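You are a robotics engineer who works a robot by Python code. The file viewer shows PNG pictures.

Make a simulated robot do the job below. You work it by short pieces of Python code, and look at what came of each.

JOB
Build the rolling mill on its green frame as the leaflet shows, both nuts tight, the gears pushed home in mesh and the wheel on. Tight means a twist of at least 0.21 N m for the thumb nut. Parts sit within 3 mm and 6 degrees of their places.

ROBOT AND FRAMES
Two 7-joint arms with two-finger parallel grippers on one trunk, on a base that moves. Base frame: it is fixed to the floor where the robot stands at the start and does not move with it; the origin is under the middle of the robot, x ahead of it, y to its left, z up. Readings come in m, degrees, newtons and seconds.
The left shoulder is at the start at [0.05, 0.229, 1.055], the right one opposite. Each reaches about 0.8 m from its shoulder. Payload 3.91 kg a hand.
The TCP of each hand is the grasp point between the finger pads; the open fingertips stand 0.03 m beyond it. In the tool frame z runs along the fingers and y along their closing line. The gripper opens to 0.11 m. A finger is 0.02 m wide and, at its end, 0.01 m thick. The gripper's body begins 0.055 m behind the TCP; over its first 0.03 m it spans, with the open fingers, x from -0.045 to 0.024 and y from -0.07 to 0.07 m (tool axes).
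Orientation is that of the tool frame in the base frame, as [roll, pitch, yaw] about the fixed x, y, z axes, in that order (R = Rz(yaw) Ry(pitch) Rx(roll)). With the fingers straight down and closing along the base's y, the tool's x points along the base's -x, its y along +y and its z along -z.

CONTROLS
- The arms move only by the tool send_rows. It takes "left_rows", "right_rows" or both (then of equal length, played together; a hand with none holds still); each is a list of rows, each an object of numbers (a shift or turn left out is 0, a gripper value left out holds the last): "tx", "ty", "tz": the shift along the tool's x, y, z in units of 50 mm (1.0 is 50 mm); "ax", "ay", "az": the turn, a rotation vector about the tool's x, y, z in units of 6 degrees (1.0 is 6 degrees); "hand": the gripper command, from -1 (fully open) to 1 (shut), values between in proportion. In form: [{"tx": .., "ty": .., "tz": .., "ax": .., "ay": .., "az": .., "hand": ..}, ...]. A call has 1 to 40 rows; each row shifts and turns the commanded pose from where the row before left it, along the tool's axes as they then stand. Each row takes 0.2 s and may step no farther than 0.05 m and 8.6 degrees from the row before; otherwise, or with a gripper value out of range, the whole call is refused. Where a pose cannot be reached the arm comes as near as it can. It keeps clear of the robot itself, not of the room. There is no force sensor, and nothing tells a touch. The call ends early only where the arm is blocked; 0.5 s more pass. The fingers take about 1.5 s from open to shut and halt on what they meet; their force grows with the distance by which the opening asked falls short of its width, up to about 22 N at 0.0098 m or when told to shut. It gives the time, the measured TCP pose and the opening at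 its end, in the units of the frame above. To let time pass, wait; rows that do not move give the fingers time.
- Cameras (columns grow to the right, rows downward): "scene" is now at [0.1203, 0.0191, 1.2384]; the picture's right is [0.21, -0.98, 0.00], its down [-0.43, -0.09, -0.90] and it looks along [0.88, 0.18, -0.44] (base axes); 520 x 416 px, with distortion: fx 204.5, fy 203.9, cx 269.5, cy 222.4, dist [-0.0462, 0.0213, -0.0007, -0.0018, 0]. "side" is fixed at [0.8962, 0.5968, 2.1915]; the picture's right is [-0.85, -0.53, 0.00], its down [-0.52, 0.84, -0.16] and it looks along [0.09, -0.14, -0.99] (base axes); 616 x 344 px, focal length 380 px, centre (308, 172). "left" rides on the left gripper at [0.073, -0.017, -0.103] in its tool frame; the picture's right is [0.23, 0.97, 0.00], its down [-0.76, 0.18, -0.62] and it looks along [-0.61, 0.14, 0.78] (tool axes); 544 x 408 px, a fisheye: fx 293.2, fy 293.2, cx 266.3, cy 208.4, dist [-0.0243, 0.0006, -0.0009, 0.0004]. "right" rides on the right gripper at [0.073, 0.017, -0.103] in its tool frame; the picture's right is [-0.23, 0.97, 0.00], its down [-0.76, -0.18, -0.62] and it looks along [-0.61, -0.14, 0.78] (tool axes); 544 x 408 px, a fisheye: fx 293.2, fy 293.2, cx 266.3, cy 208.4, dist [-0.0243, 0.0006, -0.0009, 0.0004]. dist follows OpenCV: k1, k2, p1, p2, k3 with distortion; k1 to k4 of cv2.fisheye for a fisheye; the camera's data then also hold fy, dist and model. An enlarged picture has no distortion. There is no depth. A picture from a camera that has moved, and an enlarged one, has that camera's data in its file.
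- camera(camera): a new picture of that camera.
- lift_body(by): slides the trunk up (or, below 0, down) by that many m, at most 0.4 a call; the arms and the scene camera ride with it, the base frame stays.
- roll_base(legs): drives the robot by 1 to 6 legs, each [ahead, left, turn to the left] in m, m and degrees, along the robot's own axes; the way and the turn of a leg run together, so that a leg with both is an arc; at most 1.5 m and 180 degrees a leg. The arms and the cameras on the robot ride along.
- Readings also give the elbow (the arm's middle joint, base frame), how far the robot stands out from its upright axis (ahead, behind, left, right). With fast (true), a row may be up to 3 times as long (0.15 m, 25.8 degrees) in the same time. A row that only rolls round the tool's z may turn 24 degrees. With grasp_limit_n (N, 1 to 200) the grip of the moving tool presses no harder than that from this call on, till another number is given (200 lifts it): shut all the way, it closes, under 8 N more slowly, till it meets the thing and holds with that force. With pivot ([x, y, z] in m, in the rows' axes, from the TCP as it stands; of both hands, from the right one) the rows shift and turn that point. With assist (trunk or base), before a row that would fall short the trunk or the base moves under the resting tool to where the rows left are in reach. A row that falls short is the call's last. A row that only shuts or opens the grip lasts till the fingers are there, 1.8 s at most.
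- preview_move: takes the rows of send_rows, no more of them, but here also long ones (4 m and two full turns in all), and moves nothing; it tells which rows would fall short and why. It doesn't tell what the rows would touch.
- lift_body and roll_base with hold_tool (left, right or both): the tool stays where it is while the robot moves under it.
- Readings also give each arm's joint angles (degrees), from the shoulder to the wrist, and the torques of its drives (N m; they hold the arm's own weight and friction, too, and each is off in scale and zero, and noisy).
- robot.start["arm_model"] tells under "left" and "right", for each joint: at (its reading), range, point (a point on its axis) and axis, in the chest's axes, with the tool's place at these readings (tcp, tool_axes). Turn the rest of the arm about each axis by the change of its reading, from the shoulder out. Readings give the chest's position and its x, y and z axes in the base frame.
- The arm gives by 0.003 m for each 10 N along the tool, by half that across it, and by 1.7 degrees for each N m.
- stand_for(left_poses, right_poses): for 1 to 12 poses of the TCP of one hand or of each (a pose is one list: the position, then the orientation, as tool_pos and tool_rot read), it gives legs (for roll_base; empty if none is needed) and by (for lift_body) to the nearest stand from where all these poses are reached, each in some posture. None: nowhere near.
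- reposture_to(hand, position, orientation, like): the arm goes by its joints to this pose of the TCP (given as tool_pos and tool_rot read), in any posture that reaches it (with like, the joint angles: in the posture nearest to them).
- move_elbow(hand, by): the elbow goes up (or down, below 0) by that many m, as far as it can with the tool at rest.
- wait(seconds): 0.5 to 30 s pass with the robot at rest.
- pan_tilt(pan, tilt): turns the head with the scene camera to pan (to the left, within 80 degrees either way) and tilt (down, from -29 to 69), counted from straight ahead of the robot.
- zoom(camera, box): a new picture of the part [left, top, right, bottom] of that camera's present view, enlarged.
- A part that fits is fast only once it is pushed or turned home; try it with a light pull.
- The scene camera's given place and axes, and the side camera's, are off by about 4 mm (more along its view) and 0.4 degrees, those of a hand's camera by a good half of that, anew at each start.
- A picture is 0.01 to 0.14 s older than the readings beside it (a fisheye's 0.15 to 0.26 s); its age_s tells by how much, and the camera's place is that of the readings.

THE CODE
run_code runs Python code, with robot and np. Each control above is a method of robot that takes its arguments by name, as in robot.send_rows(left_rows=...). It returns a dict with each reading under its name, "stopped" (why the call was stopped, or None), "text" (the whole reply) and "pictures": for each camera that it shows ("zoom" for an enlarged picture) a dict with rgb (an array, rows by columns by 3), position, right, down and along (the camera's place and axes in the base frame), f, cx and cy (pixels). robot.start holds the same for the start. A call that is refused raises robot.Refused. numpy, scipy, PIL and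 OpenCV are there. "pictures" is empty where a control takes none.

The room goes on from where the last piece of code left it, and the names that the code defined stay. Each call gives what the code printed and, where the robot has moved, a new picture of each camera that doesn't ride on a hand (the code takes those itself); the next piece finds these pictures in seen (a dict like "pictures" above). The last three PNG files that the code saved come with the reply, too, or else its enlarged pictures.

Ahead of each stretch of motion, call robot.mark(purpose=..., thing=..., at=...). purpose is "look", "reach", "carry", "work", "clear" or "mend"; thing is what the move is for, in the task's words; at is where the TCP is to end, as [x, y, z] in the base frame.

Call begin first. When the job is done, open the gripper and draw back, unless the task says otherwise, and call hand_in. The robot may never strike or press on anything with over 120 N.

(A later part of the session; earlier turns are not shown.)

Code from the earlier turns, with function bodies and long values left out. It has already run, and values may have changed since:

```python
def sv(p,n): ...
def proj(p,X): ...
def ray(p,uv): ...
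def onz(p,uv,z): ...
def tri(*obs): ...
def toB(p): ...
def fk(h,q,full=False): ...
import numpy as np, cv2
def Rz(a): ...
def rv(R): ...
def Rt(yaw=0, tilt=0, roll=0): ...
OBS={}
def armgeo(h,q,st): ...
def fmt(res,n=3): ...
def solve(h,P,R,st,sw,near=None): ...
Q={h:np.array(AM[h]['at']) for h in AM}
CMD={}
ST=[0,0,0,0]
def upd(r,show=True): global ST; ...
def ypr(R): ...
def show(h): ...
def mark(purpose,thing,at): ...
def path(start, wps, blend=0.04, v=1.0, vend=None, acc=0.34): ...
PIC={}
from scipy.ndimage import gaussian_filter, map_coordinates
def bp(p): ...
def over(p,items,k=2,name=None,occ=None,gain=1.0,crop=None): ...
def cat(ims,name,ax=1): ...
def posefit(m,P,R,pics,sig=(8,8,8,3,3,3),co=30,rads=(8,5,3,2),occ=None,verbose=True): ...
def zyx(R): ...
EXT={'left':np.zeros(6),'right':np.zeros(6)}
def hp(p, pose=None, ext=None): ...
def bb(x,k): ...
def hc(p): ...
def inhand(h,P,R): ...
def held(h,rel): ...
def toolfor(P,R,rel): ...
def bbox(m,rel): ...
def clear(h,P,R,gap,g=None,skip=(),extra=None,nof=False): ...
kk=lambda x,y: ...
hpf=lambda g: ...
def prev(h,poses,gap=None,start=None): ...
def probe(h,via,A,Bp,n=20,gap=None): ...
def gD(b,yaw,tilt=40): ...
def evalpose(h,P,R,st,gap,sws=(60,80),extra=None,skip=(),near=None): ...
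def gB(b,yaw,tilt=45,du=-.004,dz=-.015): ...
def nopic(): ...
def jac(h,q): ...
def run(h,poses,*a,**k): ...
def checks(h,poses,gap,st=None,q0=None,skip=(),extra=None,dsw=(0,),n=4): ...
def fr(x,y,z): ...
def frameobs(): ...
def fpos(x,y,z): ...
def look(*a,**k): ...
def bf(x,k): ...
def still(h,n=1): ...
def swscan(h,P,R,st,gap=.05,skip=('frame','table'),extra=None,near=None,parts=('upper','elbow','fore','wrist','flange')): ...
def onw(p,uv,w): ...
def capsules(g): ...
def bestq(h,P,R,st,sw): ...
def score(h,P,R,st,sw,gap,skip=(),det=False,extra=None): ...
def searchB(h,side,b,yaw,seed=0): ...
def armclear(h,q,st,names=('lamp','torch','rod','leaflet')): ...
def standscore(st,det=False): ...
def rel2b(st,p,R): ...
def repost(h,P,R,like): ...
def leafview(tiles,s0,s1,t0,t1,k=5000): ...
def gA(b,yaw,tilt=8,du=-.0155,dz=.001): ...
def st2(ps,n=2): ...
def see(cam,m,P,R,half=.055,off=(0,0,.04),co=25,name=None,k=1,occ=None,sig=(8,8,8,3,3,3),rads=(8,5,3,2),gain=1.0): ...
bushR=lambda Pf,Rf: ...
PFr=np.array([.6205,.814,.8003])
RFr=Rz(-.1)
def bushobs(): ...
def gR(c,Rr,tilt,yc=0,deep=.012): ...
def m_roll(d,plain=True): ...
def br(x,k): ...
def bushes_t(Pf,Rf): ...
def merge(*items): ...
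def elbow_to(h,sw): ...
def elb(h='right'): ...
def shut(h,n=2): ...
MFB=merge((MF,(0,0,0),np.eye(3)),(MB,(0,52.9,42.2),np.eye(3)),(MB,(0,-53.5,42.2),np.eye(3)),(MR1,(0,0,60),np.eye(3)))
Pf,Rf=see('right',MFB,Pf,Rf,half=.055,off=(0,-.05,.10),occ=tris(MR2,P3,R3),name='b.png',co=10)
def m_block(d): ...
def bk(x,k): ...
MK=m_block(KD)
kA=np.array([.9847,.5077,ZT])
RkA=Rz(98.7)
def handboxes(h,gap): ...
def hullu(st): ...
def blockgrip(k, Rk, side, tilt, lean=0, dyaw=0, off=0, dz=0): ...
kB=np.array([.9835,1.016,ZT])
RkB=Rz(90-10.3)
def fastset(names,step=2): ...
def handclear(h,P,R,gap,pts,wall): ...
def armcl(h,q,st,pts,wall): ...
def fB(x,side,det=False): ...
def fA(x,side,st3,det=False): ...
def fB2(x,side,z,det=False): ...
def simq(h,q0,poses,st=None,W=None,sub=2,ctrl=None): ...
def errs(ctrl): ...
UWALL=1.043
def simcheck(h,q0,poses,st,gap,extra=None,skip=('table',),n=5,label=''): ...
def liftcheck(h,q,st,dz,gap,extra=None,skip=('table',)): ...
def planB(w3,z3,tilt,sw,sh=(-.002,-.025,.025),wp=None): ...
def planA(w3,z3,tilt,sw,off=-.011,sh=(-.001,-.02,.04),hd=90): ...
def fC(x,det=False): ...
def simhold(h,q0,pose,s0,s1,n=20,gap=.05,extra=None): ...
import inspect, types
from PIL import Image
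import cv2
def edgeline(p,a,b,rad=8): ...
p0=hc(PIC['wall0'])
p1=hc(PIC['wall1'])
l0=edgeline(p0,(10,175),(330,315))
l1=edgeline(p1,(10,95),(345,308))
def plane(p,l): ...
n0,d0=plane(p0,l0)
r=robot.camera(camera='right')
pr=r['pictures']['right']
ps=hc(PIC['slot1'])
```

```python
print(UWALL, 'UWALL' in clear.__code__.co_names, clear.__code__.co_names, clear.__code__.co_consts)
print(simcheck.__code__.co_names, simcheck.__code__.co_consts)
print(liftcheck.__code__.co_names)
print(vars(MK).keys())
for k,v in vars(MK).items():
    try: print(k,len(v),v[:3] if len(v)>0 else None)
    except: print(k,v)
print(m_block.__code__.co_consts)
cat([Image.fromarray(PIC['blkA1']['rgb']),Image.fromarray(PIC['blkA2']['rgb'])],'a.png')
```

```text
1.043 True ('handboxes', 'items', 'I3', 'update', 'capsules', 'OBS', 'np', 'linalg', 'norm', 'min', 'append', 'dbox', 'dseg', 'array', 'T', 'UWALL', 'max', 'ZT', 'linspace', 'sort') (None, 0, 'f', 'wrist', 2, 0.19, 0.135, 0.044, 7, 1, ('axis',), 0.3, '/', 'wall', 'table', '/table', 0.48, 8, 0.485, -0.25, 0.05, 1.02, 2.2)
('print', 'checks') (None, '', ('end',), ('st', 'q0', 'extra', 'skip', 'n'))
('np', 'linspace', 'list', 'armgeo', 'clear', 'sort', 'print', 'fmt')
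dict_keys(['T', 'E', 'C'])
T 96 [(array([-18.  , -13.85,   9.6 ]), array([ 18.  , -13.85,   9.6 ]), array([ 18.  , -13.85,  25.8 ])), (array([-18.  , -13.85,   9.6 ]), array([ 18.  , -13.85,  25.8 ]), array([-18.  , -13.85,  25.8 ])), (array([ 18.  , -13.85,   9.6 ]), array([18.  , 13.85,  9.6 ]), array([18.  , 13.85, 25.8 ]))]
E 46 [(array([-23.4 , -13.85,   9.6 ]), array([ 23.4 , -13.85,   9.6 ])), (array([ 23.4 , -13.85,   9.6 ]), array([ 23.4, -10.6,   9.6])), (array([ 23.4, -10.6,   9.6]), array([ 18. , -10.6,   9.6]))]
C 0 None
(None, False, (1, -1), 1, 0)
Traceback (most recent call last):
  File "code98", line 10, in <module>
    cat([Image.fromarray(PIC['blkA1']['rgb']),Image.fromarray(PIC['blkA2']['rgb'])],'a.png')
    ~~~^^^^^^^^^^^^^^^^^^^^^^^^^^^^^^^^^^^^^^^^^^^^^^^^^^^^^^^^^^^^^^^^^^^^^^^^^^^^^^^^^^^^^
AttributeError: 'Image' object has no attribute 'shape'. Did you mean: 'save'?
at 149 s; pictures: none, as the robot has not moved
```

```python
cat([PIC['blkA1']['rgb'],PIC['blkA2']['rgb']],'a.png')
for e in MK.E: print(np.round(e[0],1),np.round(e[1],1))
print(kA,kB,zyx(RkA),zyx(RkB))
```

```text
[-23.4 -13.8   9.6] [ 23.4 -13.8   9.6]
[ 23.4 -13.8   9.6] [ 23.4 -10.6   9.6]
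[ 23.4 -10.6   9.6] [ 18.  -10.6   9.6]
[ 18.  -10.6   9.6] [18.  10.6  9.6]
[18.  10.6  9.6] [23.4 10.6  9.6]
[23.4 10.6  9.6] [23.4 13.8  9.6]
[23.4 13.8  9.6] [-23.4  13.8   9.6]
[-23.4  13.8   9.6] [-23.4  10.6   9.6]
[-23.4  10.6   9.6] [-18.   10.6   9.6]
[-18.   10.6   9.6] [-18.  -10.6   9.6]
[-18.  -10.6   9.6] [-23.4 -10.6   9.6]
[-23.4 -10.6   9.6] [-23.4 -13.8   9.6]
[-23.4 -13.8  25.8] [ 23.4 -13.8  25.8]
[ 23.4 -13.8  25.8] [ 23.4 -10.6  25.8]
[ 23.4 -10.6  25.8] [ 18.  -10.6  25.8]
[ 18.  -10.6  25.8] [18.  10.6 25.8]
[18.  10.6 25.8] [23.4 10.6 25.8]
[23.4 10.6 25.8] [23.4 13.8 25.8]
[23.4 13.8 25.8] [-23.4  13.8  25.8]
[-23.4  13.8  25.8] [-23.4  10.6  25.8]
[-23.4  10.6  25.8] [-18.   10.6  25.8]
[-18.   10.6  25.8] [-18.  -10.6  25.8]
[-18.  -10.6  25.8] [-23.4 -10.6  25.8]
[-23.4 -10.6  25.8] [-23.4 -13.8  25.8]
[-23.4 -13.8   9.6] [-23.4 -13.8  25.8]
[ 23.4 -13.8   9.6] [ 23.4 -13.8  25.8]
[ 23.4 -10.6   9.6] [ 23.4 -10.6  25.8]
[ 18.  -10.6   9.6] [ 18.  -10.6  25.8]
[18.  10.6  9.6] [18.  10.6 25.8]
[23.4 10.6  9.6] [23.4 10.6 25.8]
[23.4 13.8  9.6] [23.4 13.8 25.8]
[-23.4  13.8   9.6] [-23.4  13.8  25.8]
[-23.4  10.6   9.6] [-23.4  10.6  25.8]
[-18.   10.6   9.6] [-18.   10.6  25.8]
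[-18.  -10.6   9.6] [-18.  -10.6  25.8]
[-23.4 -10.6   9.6] [-23.4 -10.6  25.8]
[-7.8 13.8  9.6] [-7.8 13.8  1. ]
[-7.8 13.8  1. ] [-6.8 13.8  0. ]
[-6.8 13.8  0. ] [ 6.8 13.8  0. ]
[ 6.8 13.8  0. ] [ 7.8 13.8  1. ]
[ 7.8 13.8  1. ] [ 7.8 13.8  9.6]
[ -7.8 -13.8   9.6] [ -7.8 -13.8   1. ]
[ -7.8 -13.8   1. ] [ -6.8 -13.8   0. ]
[ -6.8 -13.8   0. ] [  6.8 -13.8   0. ]
[  6.8 -13.8   0. ] [  7.8 -13.8   1. ]
[  7.8 -13.8   1. ] [  7.8 -13.8   9.6]
[0.9847 0.5077 0.799 ] [0.9835 1.016  0.799 ] [98.7  0.   0. ] [79.7  0.   0. ]
at 149 s; pictures: a.png
```

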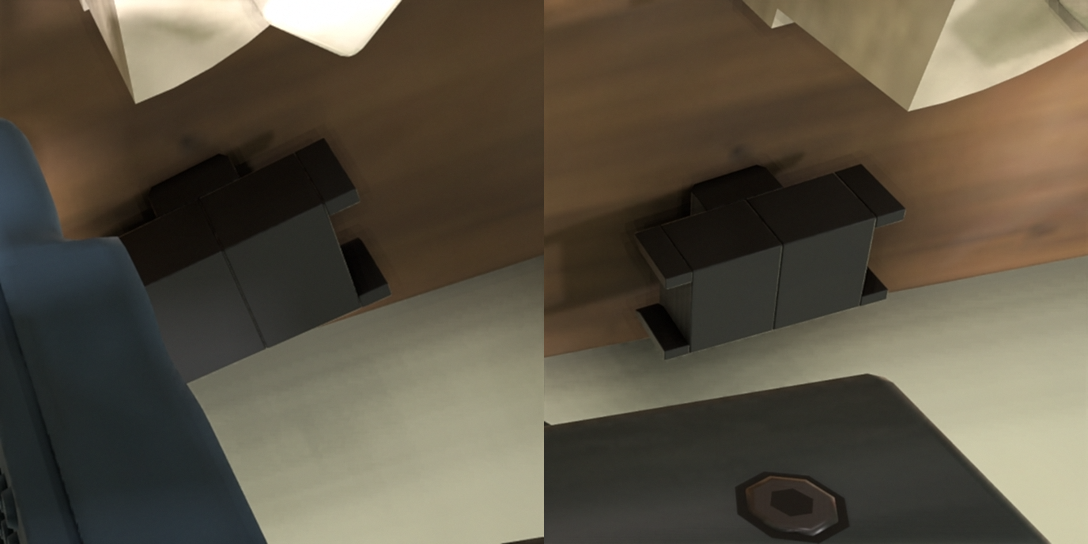

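```python
UWALL=1.037
OBS['strut']=OBS['strut']+np.array([-0.005,0,0])
for dy in (6.5,9,10.3):
  for off in (-0.008,-0.011,-0.014):
    G=blockgrip(kB,RkB,1,48,0.5,dy,off)
    S3=[ST[0],ST[1],1.10,ST[3]]
    try:
        q=solve('right',G[0],G[1],S3,99,near=(100,110,-100,75,110,-55,-40))
        if isinstance(q,tuple): q=q[0]
    except Exception as e: print(e); continue
    g_=armgeo('right',q,S3)
    print(dy,off,G[0].round(4),ypr(G[1]),np.round(q),fmt(clear('right',G[0],G[1],0.056,g_,skip=('table',)),6))
```

```text
6.5 -0.008 [0.9812 0.9933 0.8301] [85.64 48.    0.75] [ 111.  112. -127.   73.  131.  -38.  -61.] body/wall 2, body/strut 11, fore/leaflet 30, upper/lamp 43, flange/table 79, cam/ring 80
6.5 -0.011 [0.9807 0.9903 0.8301] [85.64 48.    0.75] [ 111.  113. -126.   73.  131.  -38.  -61.] body/wall 3, body/strut 10, fore/leaflet 32, upper/lamp 41, cam/ring 77, flange/table 79
6.5 -0.014 [0.9801 0.9874 0.8301] [85.64 48.    0.75] [ 110.  113. -126.   73.  130.  -38.  -61.] body/wall 3, body/strut 10, fore/leaflet 34, upper/lamp 39, cam/ring 74, flange/table 79
9 -0.008 [0.9818 0.9933 0.8301] [88.14 48.    0.75] [ 113.  111. -128.   70.  133.  -40.  -65.] body/wall 0, body/strut 13, fore/leaflet 33, upper/lamp 46, flange/table 79, cam/ring 80
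9 -0.011 [0.9813 0.9903 0.8301] [88.14 48.    0.75] [ 112.  112. -127.   71.  133.  -40.  -65.] body/wall 1, body/strut 13, fore/leaflet 34, upper/lamp 44, cam/ring 77, flange/table 79
9 -0.014 [0.9808 0.9874 0.8301] [88.14 48.    0.75] [ 111.  112. -126.   71.  133.  -40.  -65.] body/wall 1, body/strut 12, fore/leaflet 36, upper/lamp 42, cam/ring 74, flange/table 79
10.3 -0.008 [0.9822 0.9933 0.8301] [89.44 48.    0.75] [ 113.  111. -128.   69.  134.  -42.  -67.] box/wall -1, body/strut 15, fore/leaflet 34, upper/lamp 48, flange/table 79, cam/ring 79
10.3 -0.011 [0.9816 0.9903 0.8301] [89.44 48.    0.75] [ 113.  111. -128.   70.  134.  -42.  -67.] box/wall -0, body/strut 15, fore/leaflet 35, upper/lamp 46, cam/ring 76, flange/table 79
10.3 -0.014 [0.9811 0.9874 0.8301] [89.44 48.    0.75] [ 112.  112. -127.   70.  134.  -42.  -67.] box/wall 0, body/strut 14, fore/leaflet 37, upper/lamp 44, cam/ring 73, flange/table 79
at 149 s; pictures: none, as the robot has not moved
```

```python
G=blockgrip(kB,RkB,1,48,0.5,6.5,-.006); G=(G[0]+np.array([-0.0045,0,0]),G[1])
G1=(G[0]+np.array([-0.004,-0.039,0.079]),G[1]); G2=(G1[0]+np.array([0,0,0.183]),G[1])
print(G2[0],CMD['right'][0])
ps=path(CMD['right'],[G2])
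simcheck('right',Q['right'],ps,ST,0.054)
mark('reach','bearing block',G[0])
run('right',st2(ps),gap=0.054)
elb()
PIC['wall2']=look('right',np.array([1.037,0.98,1.0]),0.14); PIC['slot2']=look('right',np.array([0.975,1.08,0.81]),0.11); nopic()
cat([PIC['wall2']['rgb'],PIC['slot2']['rgb']],'a.png')
```

```text
[0.9731 0.9563 1.0921] [0.9576 0.9443 1.1371]
  rows 4 sw [74 75 76 77 77] margin 22 err 0.0000 qend [ 118  123 -108   83  107  -56  -45]
   dsw 0 body@3/wall 10, f+@2/leaflet 38, upper@0/lamp 68, f+@3/strut 92
t 151.2 stand [ 0.2617  0.6899  1.2851 88.9   ]
right P [0.9695 0.9569 1.0927] yaw,tilt,roll [85.8 48.   0.7] gap 0.0538 q [ 117.   123.3 -108.3   83.2  107.1  -55.5  -44.7] sw 77 | meas-cmd mm [-3.6  0.7  0.6] deg [ 0.   -0.03  0.12]
   torq [-1.16, -7.98, 8.1, 0.9, 0.68, 0.51, 0.01]
  arm wrist/wall 22, upper/lamp 74, flange/leaflet 97
at 151 s; pictures: scene, side, z.png, a.png
```

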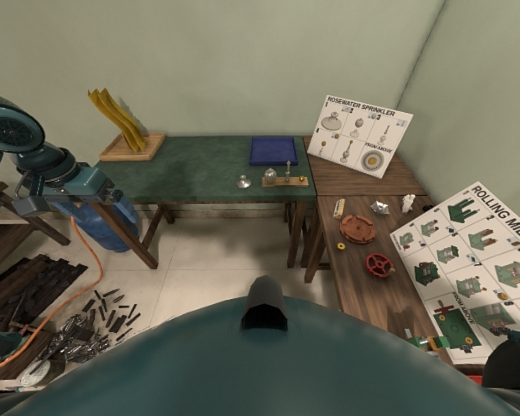

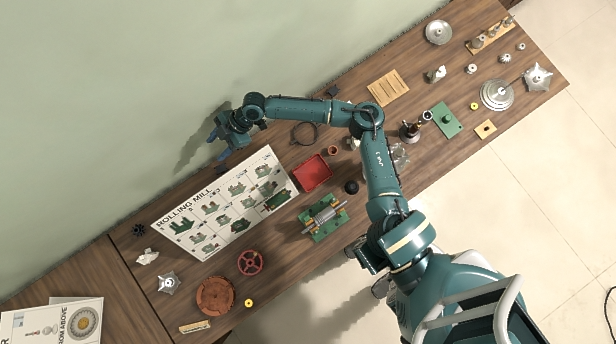

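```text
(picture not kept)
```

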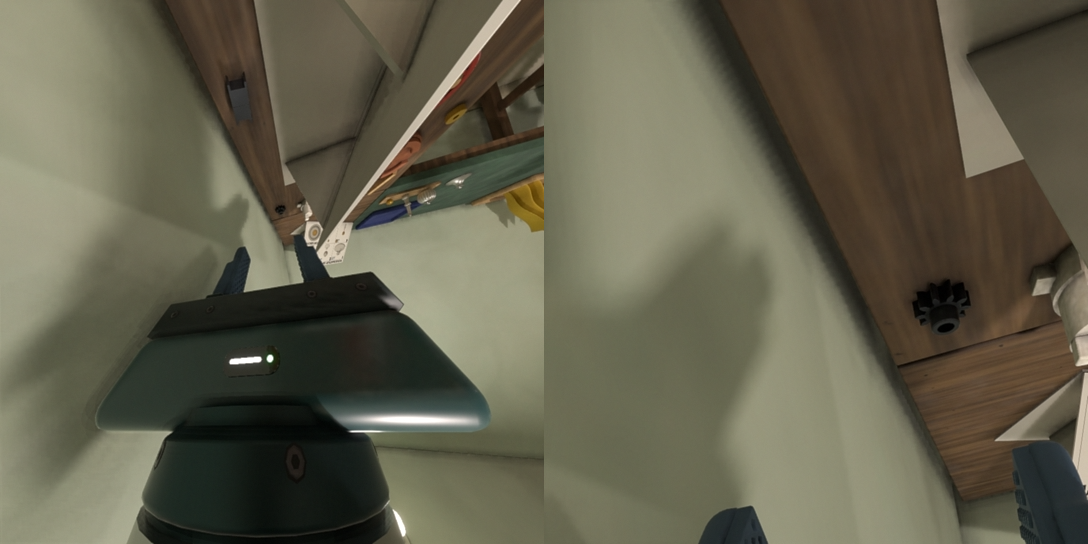

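```python
z=robot.zoom(camera='side',box=[190,80,293,160])['pictures']['zoom']
Image.fromarray(z['rgb']).save('b.png'); print(z['rgb'].shape)
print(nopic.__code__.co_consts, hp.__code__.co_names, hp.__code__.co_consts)
p2=hc(PIC['wall2']); print(p2['position'],PIC['wall2']['position'],p2['f'])
l2=edgeline(p2,(5,156),(215,232),rad=7); print(l2)
for pa,la in ((p0,l0),(p1,l1)):
    n0,d0=plane(pa,la)
    for uv in l2[:2]:
        d=ray(p2,uv); t=(d0-n0@p2['position'])/(n0@d); print(p2['position']+t*d)
for pa,la in ((p0,l0),(p1,l1),(p2,l2)):
    print([ (pa['position']+ray(pa,uv)*(1.037-pa['position'][0])/ray(pa,uv)[0]).round(4) for uv in la[:2]])
g_=armgeo('right',Q['right'],ST); print(type(g_), g_.keys() if isinstance(g_,dict) else len(g_))
print(capsules(g_))
```

```text
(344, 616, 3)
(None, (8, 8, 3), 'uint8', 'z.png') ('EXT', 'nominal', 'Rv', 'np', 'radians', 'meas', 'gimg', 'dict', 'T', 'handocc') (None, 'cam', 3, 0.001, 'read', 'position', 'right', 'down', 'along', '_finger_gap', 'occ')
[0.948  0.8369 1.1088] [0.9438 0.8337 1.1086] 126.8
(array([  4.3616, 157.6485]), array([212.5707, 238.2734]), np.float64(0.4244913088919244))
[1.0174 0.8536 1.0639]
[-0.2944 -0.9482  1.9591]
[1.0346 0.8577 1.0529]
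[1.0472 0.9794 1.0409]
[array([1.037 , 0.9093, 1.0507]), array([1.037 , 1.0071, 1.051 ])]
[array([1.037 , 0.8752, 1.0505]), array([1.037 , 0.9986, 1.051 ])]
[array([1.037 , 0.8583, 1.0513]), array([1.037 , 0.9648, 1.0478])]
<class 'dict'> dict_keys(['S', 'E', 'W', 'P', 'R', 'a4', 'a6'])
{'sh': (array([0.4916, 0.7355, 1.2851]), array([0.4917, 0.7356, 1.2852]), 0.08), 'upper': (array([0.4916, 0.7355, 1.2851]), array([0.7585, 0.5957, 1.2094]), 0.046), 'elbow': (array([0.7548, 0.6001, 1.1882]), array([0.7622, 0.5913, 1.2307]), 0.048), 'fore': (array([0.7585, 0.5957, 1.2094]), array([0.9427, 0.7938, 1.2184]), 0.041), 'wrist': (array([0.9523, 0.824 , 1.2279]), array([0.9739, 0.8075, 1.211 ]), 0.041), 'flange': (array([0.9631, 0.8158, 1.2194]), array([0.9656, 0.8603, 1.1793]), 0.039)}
at 151 s; pictures: b.png
```

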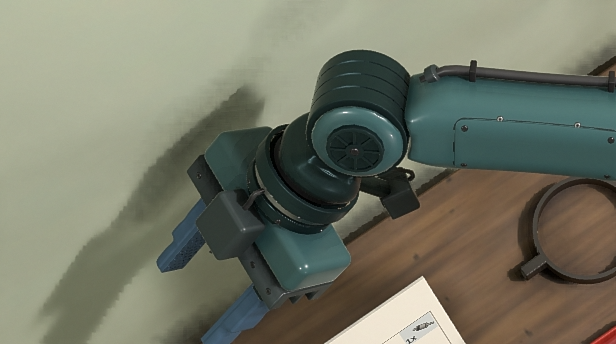

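```python
for n in ['wall0','wall1','wall2']:
    p=PIC[n]; print(n,[k for k in p.keys()],(hc(p)['position']-p['position']).round(4))
    print('  read',p['read'][0].round(4),'cmd',p['cmd'][0].round(4), ((p['read'][0]-p['cmd'][0])*1000).round(1))
print(EXT)
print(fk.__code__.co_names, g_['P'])
```

```text
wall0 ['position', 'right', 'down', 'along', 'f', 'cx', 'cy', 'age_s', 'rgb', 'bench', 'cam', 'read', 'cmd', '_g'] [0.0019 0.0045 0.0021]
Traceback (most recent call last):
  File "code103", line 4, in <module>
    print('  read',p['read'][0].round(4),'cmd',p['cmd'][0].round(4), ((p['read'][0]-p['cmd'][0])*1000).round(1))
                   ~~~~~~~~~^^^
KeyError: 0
at 151 s; pictures: none, as the robot has not moved
```

```python
for n in ['roll1a','blkA2','Hh','wall0','wall1','wall2']:
    p=PIC[n]
    try:
        a=p['read']['right'];b=p['cmd']['right']
        print(n,a[0].round(4),b[0].round(4),((a[0]-b[0])*1000).round(1),(rv(a[1]@b[1].T)).round(2))
    except Exception as e: print(n,e,type(p.get('read')))
print(EXT, g_['P'])
```

```text
roll1a 'right' <class 'dict'>
blkA2 'right' <class 'dict'>
Hh 'right' <class 'dict'>
wall0 'right' <class 'dict'>
wall1 'right' <class 'dict'>
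wall2 'right' <class 'dict'>
{'left': array([0., 0., 0., 0., 0., 0.]), 'right': array([-4.4743,  0.2699,  2.1896, -0.0283, -0.2738,  0.0081])} [0.971  0.9567 1.0922]
at 151 s; pictures: none, as the robot has not moved
```

```python
print(PIC['wall1']['read']); print(PIC['wall1']['cmd']); print(PIC['wall2']['read']); print(PIC['wall2']['cmd'])
```

```text
{'stopped': None, 'text': "t: 149.4\nleft_tool_pos: [0.335, 1.0516, 1.1195]\nleft_tool_rot: [-179.9, 5.1, -114.1]\nleft_finger_gap: 0.1099\nleft_joint angles: [45.0, 69.2, -32.2, 115.4, 79.6, -105.1, 35.8]\nleft_joint torques: [9.22, 5.48, 5.92, 0.6, -0.07, 0.09, -0.03]\nleft_elbow: [0.0926, 0.8776, 1.2109]\nright_tool_pos: [1.2431, 0.5098, 1.1379]\nright_tool_rot: [179.5, 47.9, -116.4]\nright_finger_gap: 0.0436\nright_joint angles: [113.6, 125.5, -99.0, 89.1, 104.8, -60.9, -39.0]\nright_joint torques: [-1.37, -5.99, 8.37, 0.98, 0.7, 0.55, -0.03]\nright_elbow: [0.9147, 0.254, 1.2174]\nright joints allow a turn about the tool's z of: [240.0, -130.0]\ntrunk travel left (down, up): [-0.505, -0.002]\nrobot x, y, heading: [0.5032, 0.5381, 66.6]\nstands out: [0.442, 0.295, 0.586, 0.745]\nchest position: [0.504, 0.539, 1.2851]\nchest axes: [[0.3982, 0.9173, 0.0], [-0.9173, 0.3982, 0.0], [0.0, 0.0, 1.0]]\nhead pan, tilt: [0.0, 49.9]", 't': 149.4, 'left_tool_pos': [0.335, 1.0516, 1.1195], 'left_tool_rot': [-179.9, 5.1, -114.1], 'left_finger_gap': 0.1099, 'left_joint angles': [45.0, 69.2, -32.2, 115.4, 79.6, -105.1, 35.8], 'left_joint torques': [9.22, 5.48, 5.92, 0.6, -0.07, 0.09, -0.03], 'left_elbow': [0.0926, 0.8776, 1.2109], 'right_tool_pos': [1.2431, 0.5098, 1.1379], 'right_tool_rot': [179.5, 47.9, -116.4], 'right_finger_gap': 0.0436, 'right_joint angles': [113.6, 125.5, -99.0, 89.1, 104.8, -60.9, -39.0], 'right_joint torques':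 [-1.37, -5.99, 8.37, 0.98, 0.7, 0.55, -0.03], 'right_elbow': [0.9147, 0.254, 1.2174], "right joints allow a turn about the tool's z of": [240.0, -130.0], 'trunk travel left (down, up)': [-0.505, -0.002], 'robot x, y, heading': [0.5032, 0.5381, 66.6], 'stands out': [0.442, 0.295, 0.586, 0.745], 'chest position': [0.504, 0.539, 1.2851], 'chest axes': [[0.3982, 0.9173, 0.0], [-0.9173, 0.3982, 0.0], [0.0, 0.0, 1.0]], 'head pan, tilt': [0.0, 49.9]}
{'left': (array([-0.0888,  1.0999,  1.1197]), array([[-0.0313, -0.9995,  0.0045],
       [-0.9955,  0.0316,  0.0888],
       [-0.0889, -0.0017, -0.996 ]])), 'right': (array([0.9576, 0.9443, 1.1371]), array([[-0.0508, -0.9978,  0.0434],
       [-0.6672,  0.0663,  0.7419],
       [-0.7431,  0.0087, -0.6691]]))}
{'stopped': None, 'text': "t: 151.2\nleft_tool_pos: [0.3349, 1.0516, 1.1195]\nleft_tool_rot: [-179.9, 5.1, -114.1]\nleft_finger_gap: 0.1099\nleft_joint angles: [45.0, 69.2, -32.2, 115.4, 79.6, -105.1, 35.8]\nleft_joint torques: [9.14, 5.72, 5.74, 0.59, -0.05, 0.08, 0.02]\nleft_elbow: [0.0926, 0.8776, 1.2109]\nright_tool_pos: [1.2601, 0.5175, 1.0927]\nright_tool_rot: [179.3, 48.0, -116.5]\nright_finger_gap: 0.0538\nright_joint angles: [117.0, 123.3, -108.3, 83.2, 107.1, -55.5, -44.7]\nright_joint torques: [-1.16, -7.98, 8.1, 0.9, 0.68, 0.51, 0.01]\nright_elbow: [0.9267, 0.2668, 1.2096]\nright joints allow a turn about the tool's z of: [240.0, -130.0]\ntrunk travel left (down, up): [-0.505, -0.002]\nrobot x, y, heading: [0.5032, 0.5381, 66.6]\nstands out: [0.442, 0.295, 0.586, 0.759]\nchest position: [0.5039, 0.539, 1.2851]\nchest axes: [[0.3982, 0.9173, 0.0], [-0.9173, 0.3982, 0.0], [0.0, 0.0, 1.0]]\nhead pan, tilt: [0.0, 49.9]", 't': 151.2, 'left_tool_pos': [0.3349, 1.0516, 1.1195], 'left_tool_rot': [-179.9, 5.1, -114.1], 'left_finger_gap':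 0.1099, 'left_joint angles': [45.0, 69.2, -32.2, 115.4, 79.6, -105.1, 35.8], 'left_joint torques': [9.14, 5.72, 5.74, 0.59, -0.05, 0.08, 0.02], 'left_elbow': [0.0926, 0.8776, 1.2109], 'right_tool_pos': [1.2601, 0.5175, 1.0927], 'right_tool_rot': [179.3, 48.0, -116.5], 'right_finger_gap': 0.0538, 'right_joint angles': [117.0, 123.3, -108.3, 83.2, 107.1, -55.5, -44.7], 'right_joint torques': [-1.16, -7.98, 8.1, 0.9, 0.68, 0.51, 0.01], 'right_elbow': [0.9267, 0.2668, 1.2096], "right joints allow a turn about the tool's z of": [240.0, -130.0], 'trunk travel left (down, up)': [-0.505, -0.002], 'robot x, y, heading': [0.5032, 0.5381, 66.6], 'stands out': [0.442, 0.295, 0.586, 0.759], 'chest position': [0.5039, 0.539, 1.2851], 'chest axes': [[0.3982, 0.9173, 0.0], [-0.9173, 0.3982, 0.0], [0.0, 0.0, 1.0]], 'head pan, tilt': [0.0, 49.9]}
{'left': (array([-0.0888,  1.0999,  1.1197]), array([[-0.0313, -0.9995,  0.0045],
       [-0.9955,  0.0316,  0.0888],
       [-0.0889, -0.0017, -0.996 ]])), 'right': (array([0.9731, 0.9563, 1.0921]), array([[-0.0508, -0.9978,  0.0434],
       [-0.6672,  0.0663,  0.7419],
       [-0.7431,  0.0087, -0.6691]]))}
at 151 s; pictures: none, as the robot has not moved
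```

```python
p2=hc(PIC['wall2'])
P_,R_=posefit(MK,kB,RkB,[p2],sig=(8,8,0.5,0.1,0.1,4),co=10,rads=(4,3,2))[:2]
print(P_,zyx(R_))
im=over(p2,[(MK,P_,R_)],k=6,name='a.png',gain=2,crop=(190,50,290,150))
for uv in [(240,5),(265,90),(285,165)]: print(uv,onz(p2,uv,0.799).round(4))
for uv in [(168,5),(200,70),(240,150)]: print(uv,onz(p2,uv,0.799).round(4))
for sw in (85,92,99):
    q=solve('right',G2[0],G2[1],ST,sw,near=Q['right']); q=q[0] if isinstance(q,tuple) else q
    print(sw,np.round(q)); liftcheck('right',q,ST,-0.183,0.054)
```

```text
fit [-0.46 -0.88 -0.01  0.   -0.   -0.05] 
 sd [1.03 0.73 0.5  0.1  0.1  2.62] ['n27 med0.33']
[0.9867 1.0145 0.8016] [79.65 -0.   -0.  ]
(240, 5) [0.9548 0.9586 0.799 ]
(265, 90) [0.945  1.0285 0.799 ]
(285, 165) [0.9289 1.1797 0.799 ]
(168, 5) [1.0285 0.9366 0.799 ]
(200, 70) [1.028  0.9807 0.799 ]
(240, 150) [1.0254 1.0982 0.799 ]
85 [ 108.  122. -107.   83.  115.  -50.  -47.]
  lift: upper/lamp 8, body/wall 10, box/leaflet 15, body/strut 31
92 [  99.  120. -105.   83.  122.  -46.  -50.]
  lift: body/wall 10, upper/lamp 14, box/leaflet 15, body/strut 31
99 [  90.  119. -102.   83.  130.  -43.  -54.]
  lift: body/wall 10, box/leaflet 15, upper/lamp 24, body/strut 31
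at 151 s; pictures: a.png
```

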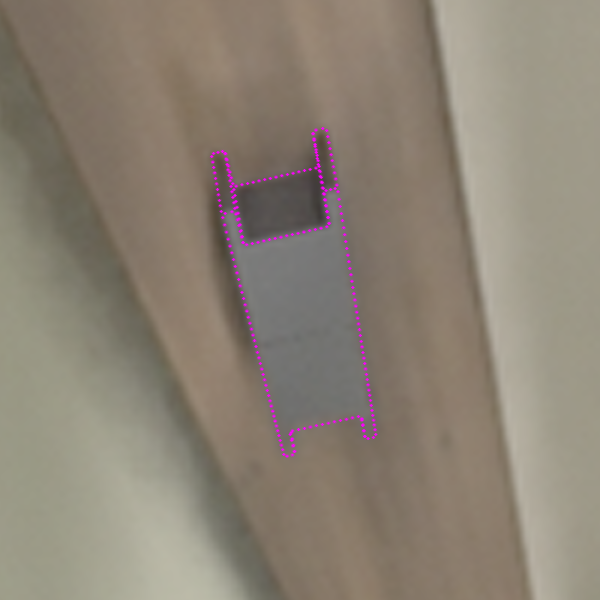

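```python
k=2
im=cv2.resize(p2['rgb'],None,fx=k,fy=k,interpolation=cv2.INTER_CUBIC).copy()
def pl(im,p,pts,col,k):
    uv=proj(p,np.array(pts))[:,:2]
    cv2.polylines(im,[np.round((uv+.5)*k-.5).astype(np.int32)],False,col,1,cv2.LINE_AA)
pl(im,p2,[(0.864,0.924,1.009),(0.927,0.924,0.799),(0.927,1.175,0.799),(0.864,1.175,1.009),(0.864,0.924,1.009)],(255,0,0),k)
pl(im,p2,[(0.898,0.87,1.061),(0.898,1.262,1.061),(0.746,1.262,0.799),(0.746,0.9,0.799)],(0,0,255),k)
Image.fromarray(im[:700]).save('a.png')
for uv in [(261.7,50),(278.3,150)]: print(uv,onz(p2,uv,0.799).round(4))
```

```text
(261.7, 50) [0.9395 0.9924 0.799 ]
(278.3, 150) [0.9401 1.1322 0.799 ]
at 151 s; pictures: a.png
```

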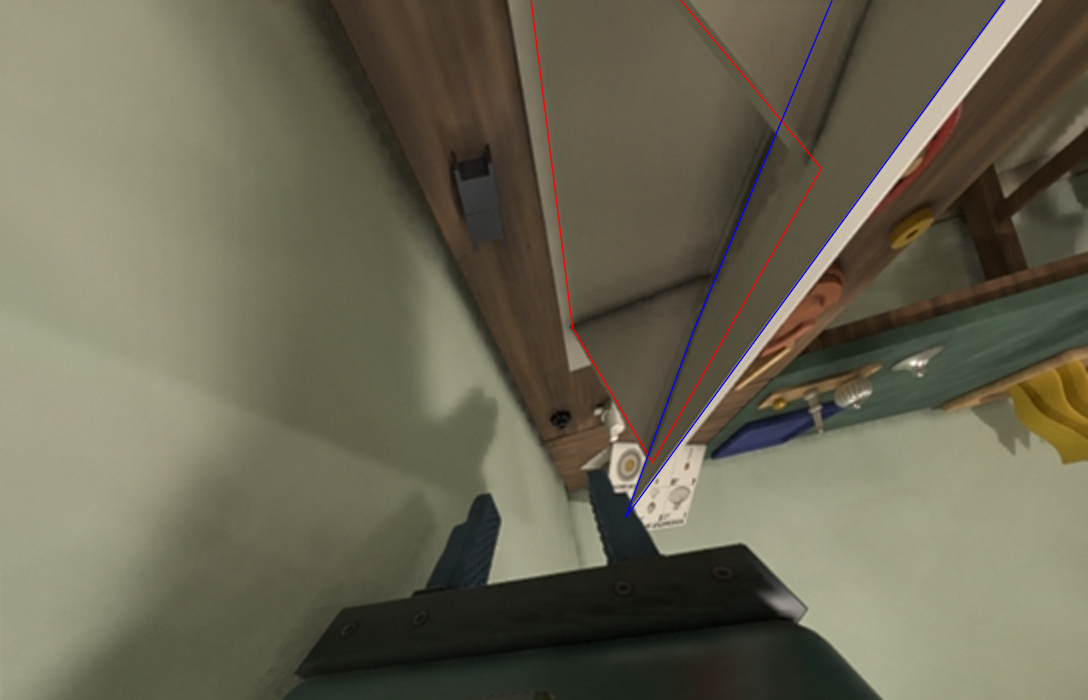

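```python
elbow_to('right',99)
elb()
liftcheck('right',Q['right'],ST,-0.183,0.054)
```

```text
right P [0.9693 0.9573 1.0928] yaw,tilt,roll [86.  48.   0.6] gap 0.0538 q [  93.8  119.8 -103.    83.2  126.2  -43.9  -52.3] sw 96 | meas-cmd mm [-3.7  1.1  0.7] deg [-0.   -0.1   0.25]
   torq [-0.78, -1.25, 8.4, -0.55, 0.67, 0.42, -0.03]
  arm wrist/wall 24, flange/leaflet 98, upper/lamp 107
  lift: body/wall 12, box/leaflet 13, upper/lamp 19, body/strut 29
at 152 s; pictures: scene, side
```

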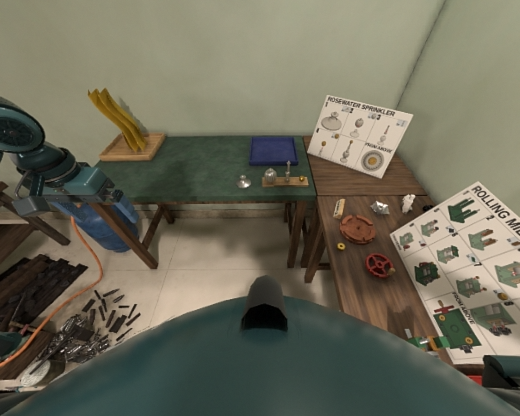

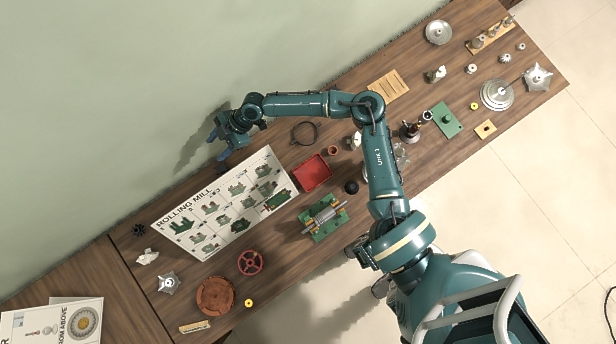

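```python
kB=np.array([0.9867,1.0145,0.799]); RkB=Rz(79.65)
G=blockgrip(kB,RkB,1,48,0.5,6.5,-.006); G=(np.array([0.977,G[0][1],G[0][2]]),G[1]); print(G[0])
S3=[ST[0],ST[1],ST[2]-0.183,ST[3]]
s0=(CMD['right'][0]-np.array([0,0,0.183]),CMD['right'][1])
ps=path(s0,[G],v=0.4)
simcheck('right',Q['right'],ps,S3,0.062,n=7)
```

```text
[0.977  0.9938 0.8301]
  rows 6 sw [ 97  98  99 101 102 103 103] margin 22 err 0.0000 qend [ 106  111 -125   74  136  -35  -63]
   dsw 0 body@5/wall 6, body@5/strut 7, upper@0/lamp 21, wrist@0/leaflet 22, cam@4/ring 79
at 152 s; pictures: none, as the robot has not moved
```

```python
z0=ST[2]
r=robot.lift_body(by=-0.183); print(r['stopped']); upd(r)
dz=ST[2]-z0; print(dz)
for h in ('left','right'): CMD[h]=(CMD[h][0]+np.array([0,0,dz]),CMD[h][1])
show('right'); print(r['stands out'])
P_,R_=see('right',MK,kB,RkB,half=0.035,off=(0,0,0.013),name='a.png',sig=(5,5,3,0.3,0.3,3),co=20,gain=2)[:2]
```

```text
None
t 155.4 stand [ 0.2608  0.691   1.1025 88.9   ]
-0.18259999999999987
right P [0.9699 0.9578 0.9104] yaw,tilt,roll [85.8 48.   0.8] gap 0.0538 q [  93.1  119.7 -102.8   83.2  126.8  -43.6  -52.6] sw 97 | meas-cmd mm [-3.2  1.5  0.9] deg [0.01 0.04 0.19]
   torq [-0.76, -1.67, 8.21, -0.75, 0.77, 0.49, -0.03]
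[0.441, 0.295, 0.586, 0.759]
fit [ 0.53  2.01 -1.46 -0.36  0.06 -0.34] 
 sd [0.11 0.3  0.18 0.12 0.17 0.12] ['n233 med0.36']
  pose [0.9874 1.0165 0.7986] [79.31  0.37 -0.01]
at 155 s; pictures: scene, side, a.png
```

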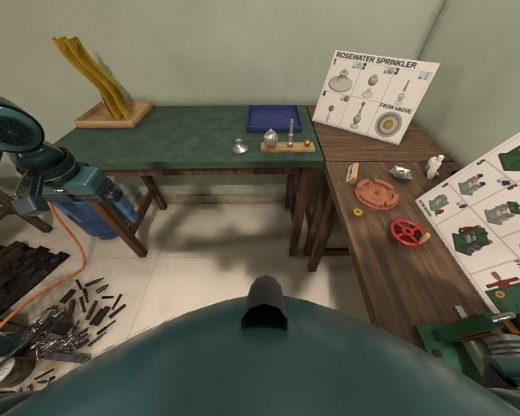

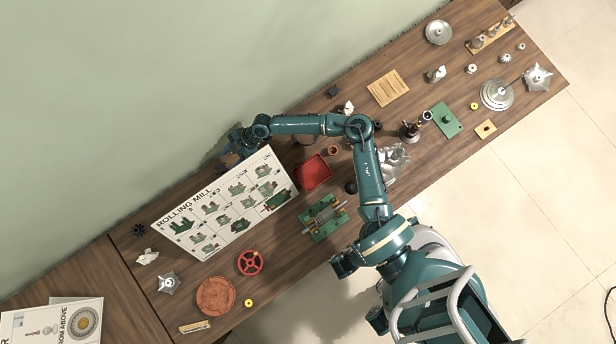

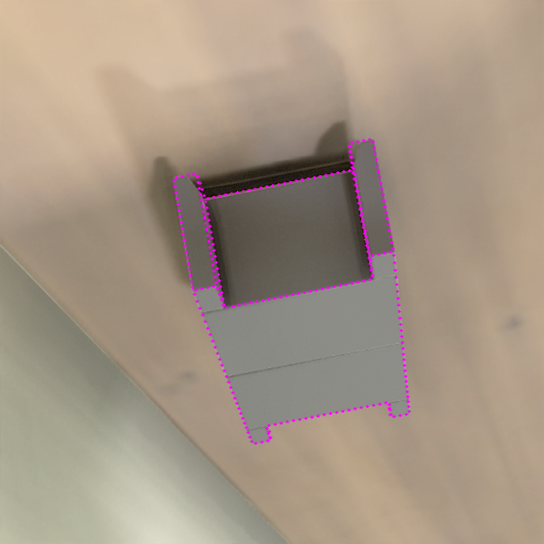

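```python
kB=np.array([0.9874,1.0165,0.799]); RkB=Rz(79.3)
Gx=blockgrip(kB,RkB,1,48,0.5,6.85,-.005,0.004); G=(np.array([0.978,Gx[0][1],Gx[0][2]]),CMD['right'][1]); print(Gx[0],ypr(Gx[1]),G[0])
ps=path(CMD['right'],[G],v=0.4)
simcheck('right',Q['right'],ps,ST,0.062,n=7)
r=run('right',st2(ps),gap=0.062)
print(r['stands out'] if isinstance(r,dict) else r)
P_,R_=see('right',MK,kB,RkB,half=0.04,off=(0,0,0.013),name='a.png',sig=(3,3,3,0.3,0.3,3),co=15,gain=2)[:2]
```

```text
[0.9856 0.9967 0.8341] [85.59 48.    0.75] [0.978  0.9967 0.8341]
  rows 6 sw [ 97  98 100 101 103 104 104] margin 23 err 0.0000 qend [ 105  111 -124   73  136  -35  -63]
   dsw 0 body@5/wall 5, body@5/strut 9, wrist@0/leaflet 22, upper@0/lamp 22
t 158.2 stand [ 0.2607  0.6911  1.1025 88.9   ]
right P [0.9764 0.9978 0.8379] yaw,tilt,roll [85.9 48.   0.7] gap 0.0620 q [ 104.5  110.6 -123.5   74.   135.6  -35.3  -62.3] sw 103 | meas-cmd mm [-1.6  1.1  3.8] deg [ 0.   -0.03  0.22]
   torq [0.6, -4.01, 7.94, -0.46, 0.54, 0.32, 0.03]
[0.441, 0.295, 0.586, 0.764]
fit [ 0.07 -0.24  0.03 -0.34  0.04 -0.01] 
 sd [0.09 0.25 0.07 0.13 0.16 0.17] ['n197 med0.44']
  pose [0.9861 1.0165 0.7986] [79.29  0.34 -0.03]
at 158 s; pictures: scene, side, a.png
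```

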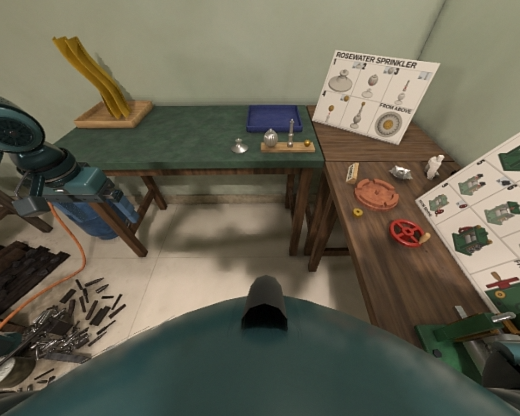

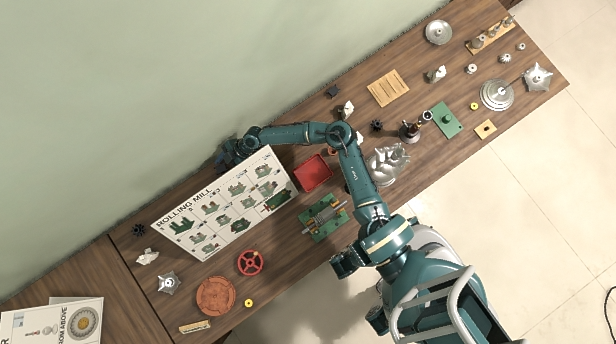

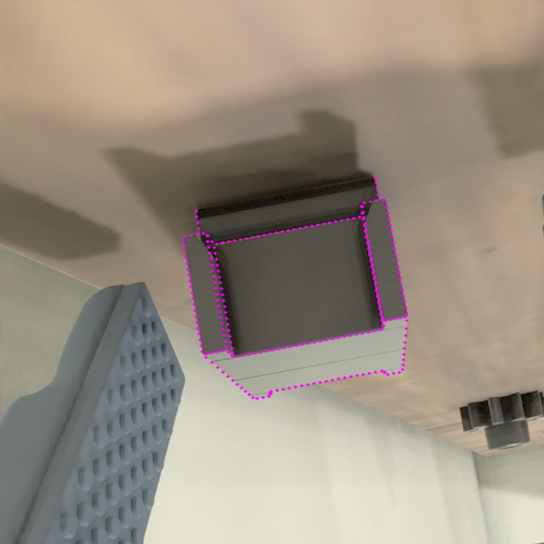

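```python
shut('right')
P_,R_=see('right',MK,np.array([0.9795,1.017,0.799]),Rz(85.6),half=0.04,off=(0,0,0.013),name='a.png',sig=(3,3,3,3,3,3),co=25,gain=2)[:2]
relK=inhand('right',P_,R_); print(relK[0],zyx(CMD['right'][1]@relK[1]))
```

```text
right P [0.9767 0.9977 0.8378] yaw,tilt,roll [85.9 48.   0.7] gap 0.0280 q [ 104.5  110.6 -123.4   74.   135.5  -35.2  -62.3] sw 103 | meas-cmd mm [-1.3  1.   3.7] deg [ 0.   -0.03  0.22]
   torq [0.98, -4.2, 7.78, -0.51, 0.62, 0.28, 0.02]
fit [-0.5  -1.2   0.5  -0.43  0.28  0.36] 
 sd [0.08 0.25 0.07 0.14 0.18 0.19] ['n192 med0.34']
  pose [0.9793 1.0155 0.7967] [85.96  0.45  0.25]
[ 0.0152 -0.0003  0.039 ] [85.96  0.45  0.25]
at 160 s; pictures: scene, side, a.png
```

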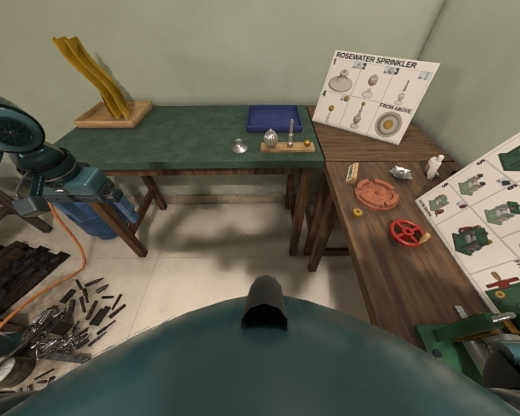

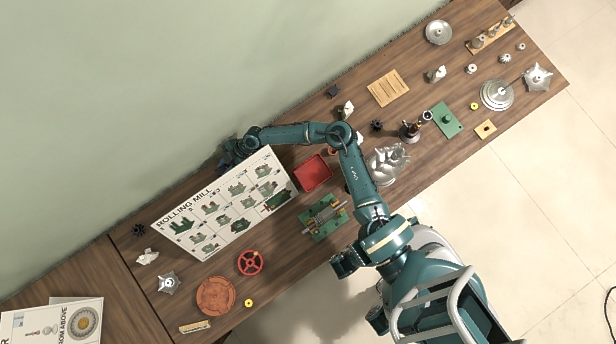

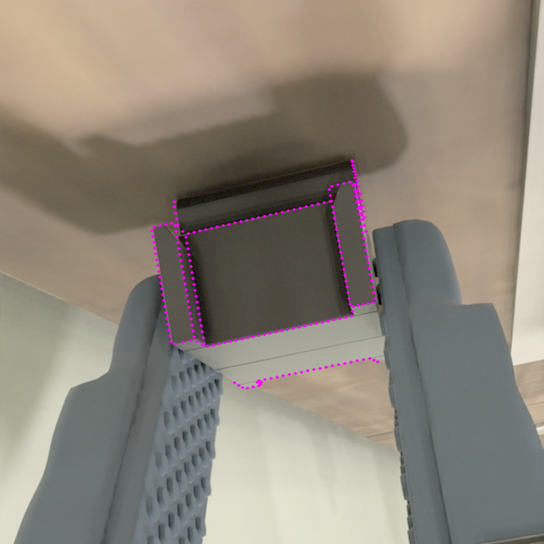

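```python
G1=(G[0]+np.array([-0.005,-0.039,0.077]),G[1])
ex=bbox(MK,relK)
ps=path(CMD['right'],[G1],v=0.4)
q1=checks('right',ps,0.028,extra=ex,skip=('table',),n=6)
print(q1)
Pl,Rl=toolfor(fr(0,53,108),RFr@Rz(180),relK); print(Pl,ypr(Rl))
print(PFr,zyx(RFr),Pf,zyx(Rf))
```

```text
rows 6 sw [103 101 100  98  97  96  96] margin 25 err 0.0000 qend [  93  120 -103   82  127  -44  -53]
   dsw 0 body@0/wall 6, body@0/strut 10, wrist@5/leaflet 19, upper@5/lamp 21
[  93.4238  119.5439 -102.7536   82.4891  126.8854  -44.1204  -52.7569]
[0.6397 0.8669 0.9455] [179.86  48.45   0.37]
[0.6205 0.814  0.8003] [-0.1  0.   0. ] [0.6204 0.8134 0.7994] [-0.25  0.25 -0.26]
at 160 s; pictures: none, as the robot has not moved
```

```python
mark('carry','bearing block',Pl)
run('right',ps)
z0=ST[2]
r=robot.lift_body(by=0.181); print(r['stopped']); upd(r)
dz=ST[2]-z0; print(dz)
for h in ('left','right'): CMD[h]=(CMD[h][0]+np.array([0,0,dz]),CMD[h][1])
show('right')
P_,R_=held('right',relK)
P_,R_=see('right',MK,P_,R_,half=0.04,off=(0,0,0.013),name='a.png',sig=(3,3,3,3,3,3),co=8,gain=2)[:2]
relK=inhand('right',P_,R_); print(relK[0])
Pl,Rl=toolfor(fr(0,53,108),RFr@Rz(180),relK); Hv=(Pl+np.array([0,0,0.062]),Rl)
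ex=bbox(MK,relK)
ps=path(CMD['right'],[(np.array([0.85,0.98,1.17]),Rt(125,42)),(Hv[0]+np.array([0.02,0.03,0.135]),Rl),Hv],blend=0.06)
q2=checks('right',ps,0.028,extra=ex,skip=('table','part/frame'),n=7)
```

```text
t 161.2 stand [ 0.2609  0.6912  1.1025 88.9   ]
right P [0.9704 0.9594 0.9148] yaw,tilt,roll [86.  48.1  0.7] gap 0.0280 q [  93.2  119.6 -102.2   83.2  126.4  -44.2  -52.1] sw 96 | meas-cmd mm [-2.6  1.6  3.7] deg [ 0.1  -0.04  0.32]
   torq [-0.17, -1.12, 9.21, -0.79, 0.97, 0.49, -0.04]
None
t 164.1 stand [ 0.2609  0.6914  1.2837 88.9   ]
0.18120000000000003
right P [0.9711 0.9587 1.0931] yaw,tilt,roll [85.9 47.9  0.8] gap 0.0280 q [  92.8  119.5 -102.2   83.1  126.9  -43.9  -52.4] sw 97 | meas-cmd mm [-1.9  0.9  0.8] deg [-0.09  0.04  0.29]
   torq [-1.39, -0.68, 9.7, -0.14, 0.73, 0.46, 0.04]
fit [-0.21  0.01 -0.07 -0.1   0.2   0.44] 
 sd [0.07 0.25 0.07 0.12 0.17 0.16] ['n190 med0.34']
  pose [0.974  0.9766 1.0548] [86.41  0.56  0.44]
[ 0.0152 -0.0001  0.0391]
  rows 18 sw [ 96  91  87  87  89 103 107] margin 25 err 0.0000 qend [  91  119 -121  117  127  -72 -109]
   dsw 0 body@0/wall 14, part@2/leaflet 26, f-@17/frame 33, part@17/rollsin 50, part@17/bushes 54, cam@16/strut 84, upper@14/lamp 105
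at 164 s; pictures: scene, side, a.png
```

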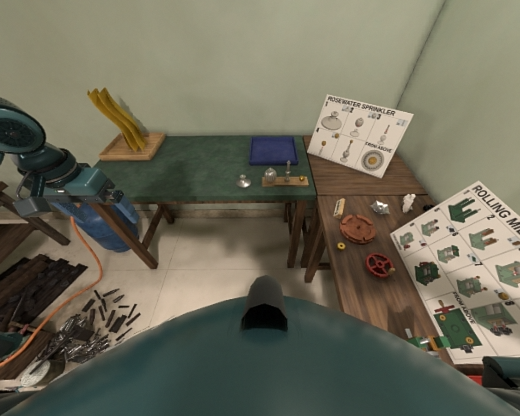

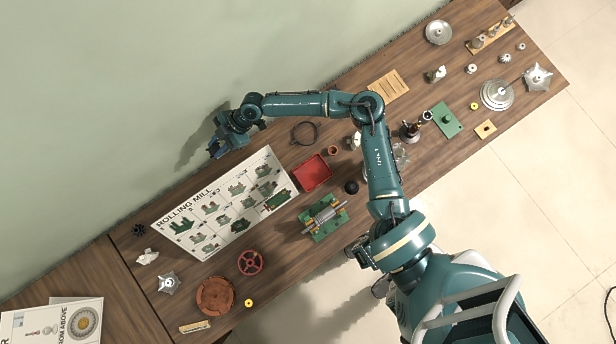

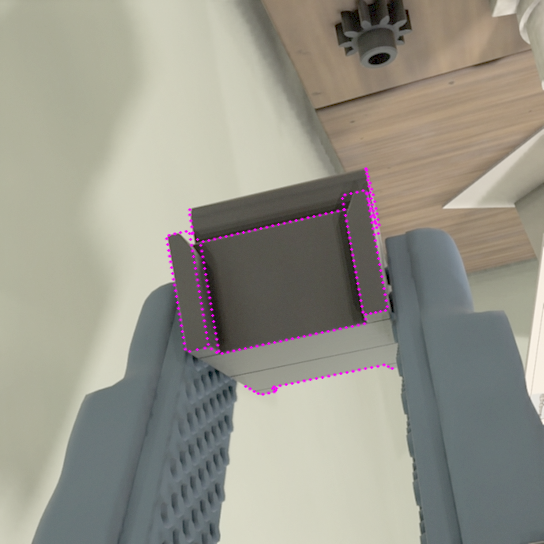

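```python
ps=path(CMD['right'],[(np.array([0.87,0.97,1.18]),Rt(120,42)),(Hv[0]+np.array([0.03,0.03,0.14]),Rl),Hv],blend=0.07,v=0.85)
q2=checks('right',ps,0.028,extra=ex,skip=('table','part/frame'),n=7)
prev('right',ps)
```

```text
rows 20 sw [ 96  91  86  86  88  94 106 107] margin 24 err 0.0000 qend [  91  118 -121  117  127  -72 -109]
   dsw 0 body@0/wall 14, part@2/leaflet 31, f-@19/frame 33, part@19/rollsin 50, part@19/bushes 54, cam@18/strut 84, upper@16/lamp 106
at 164 s; pictures: scene, side
```

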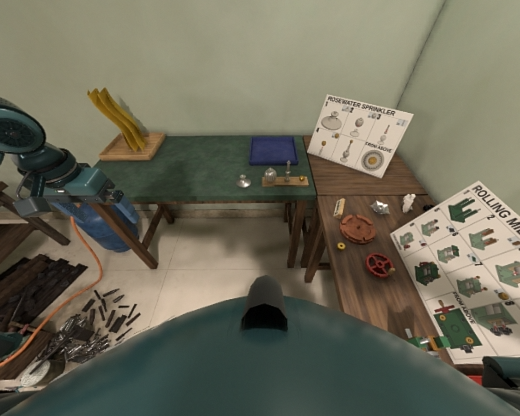

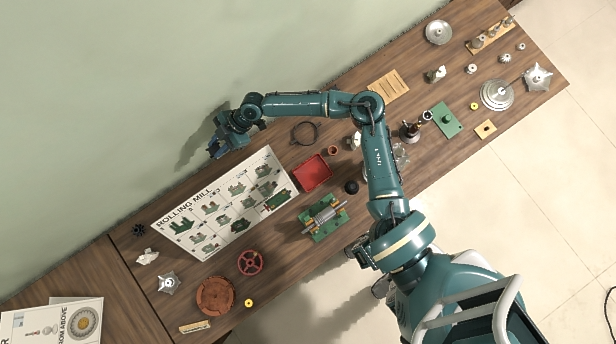

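```python
print(prev('right',ps))
run('right',st2(ps))
P_,R_=held('right',relK)
P_,R_=see('right',MK,P_,R_,half=0.04,off=(0,0,0.013),name='b.png',sig=(3,3,3,3,3,3),co=8,gain=2)[:2]
relK=inhand('right',P_,R_); print(relK[0])
p=look('right',fr(0,40,140),0.06); PIC['bL0']=p; nopic()
over(hc(p),[(MFB,PFr,RFr)],k=2,name='a.png',gain=1.3);
```

```text
every row is in reach
t 168.5 stand [ 0.2614  0.691   1.2849 88.9   ]
right P [0.6371 0.8666 1.0094] yaw,tilt,roll [179.8  48.4   0.1] gap 0.0280 q [  90.8  118.2 -121.   117.6  126.6  -71.4 -109. ] sw 107 | meas-cmd mm [-2.7 -0.2  1.8] deg [-0.01 -0.16  0.18]
   torq [-1.07, 0.21, 6.67, 1.39, 1.31, -0.38, 0.03]
fit [ 0.17 -0.02  0.08  0.02  0.04 -0.09] 
 sd [0.28 0.08 0.07 0.17 0.12 0.19] ['n175 med0.32']
  pose [0.6208 0.867  0.9704] [179.81  -0.04  -0.02]
[ 0.0153 -0.0001  0.0389]
at 169 s; pictures: scene, side, b.png, z.png, a.png
```

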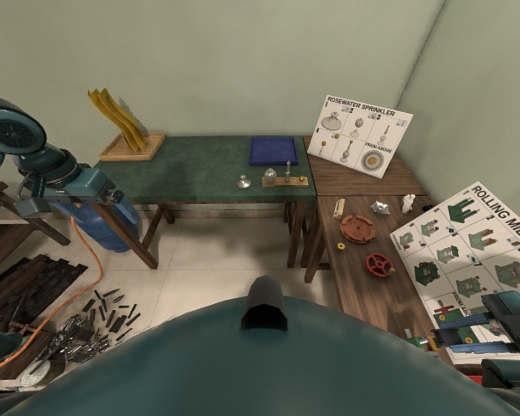

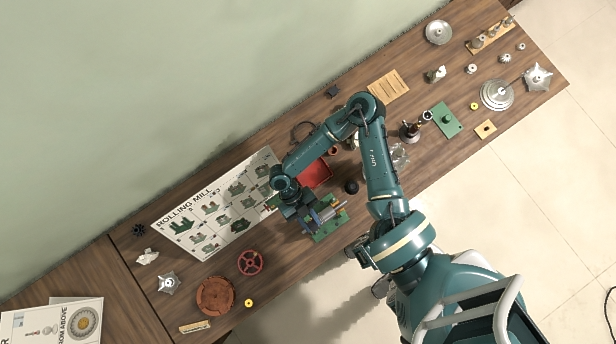

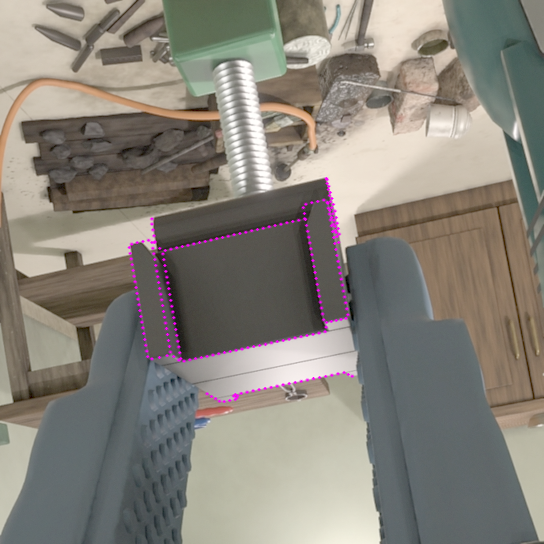

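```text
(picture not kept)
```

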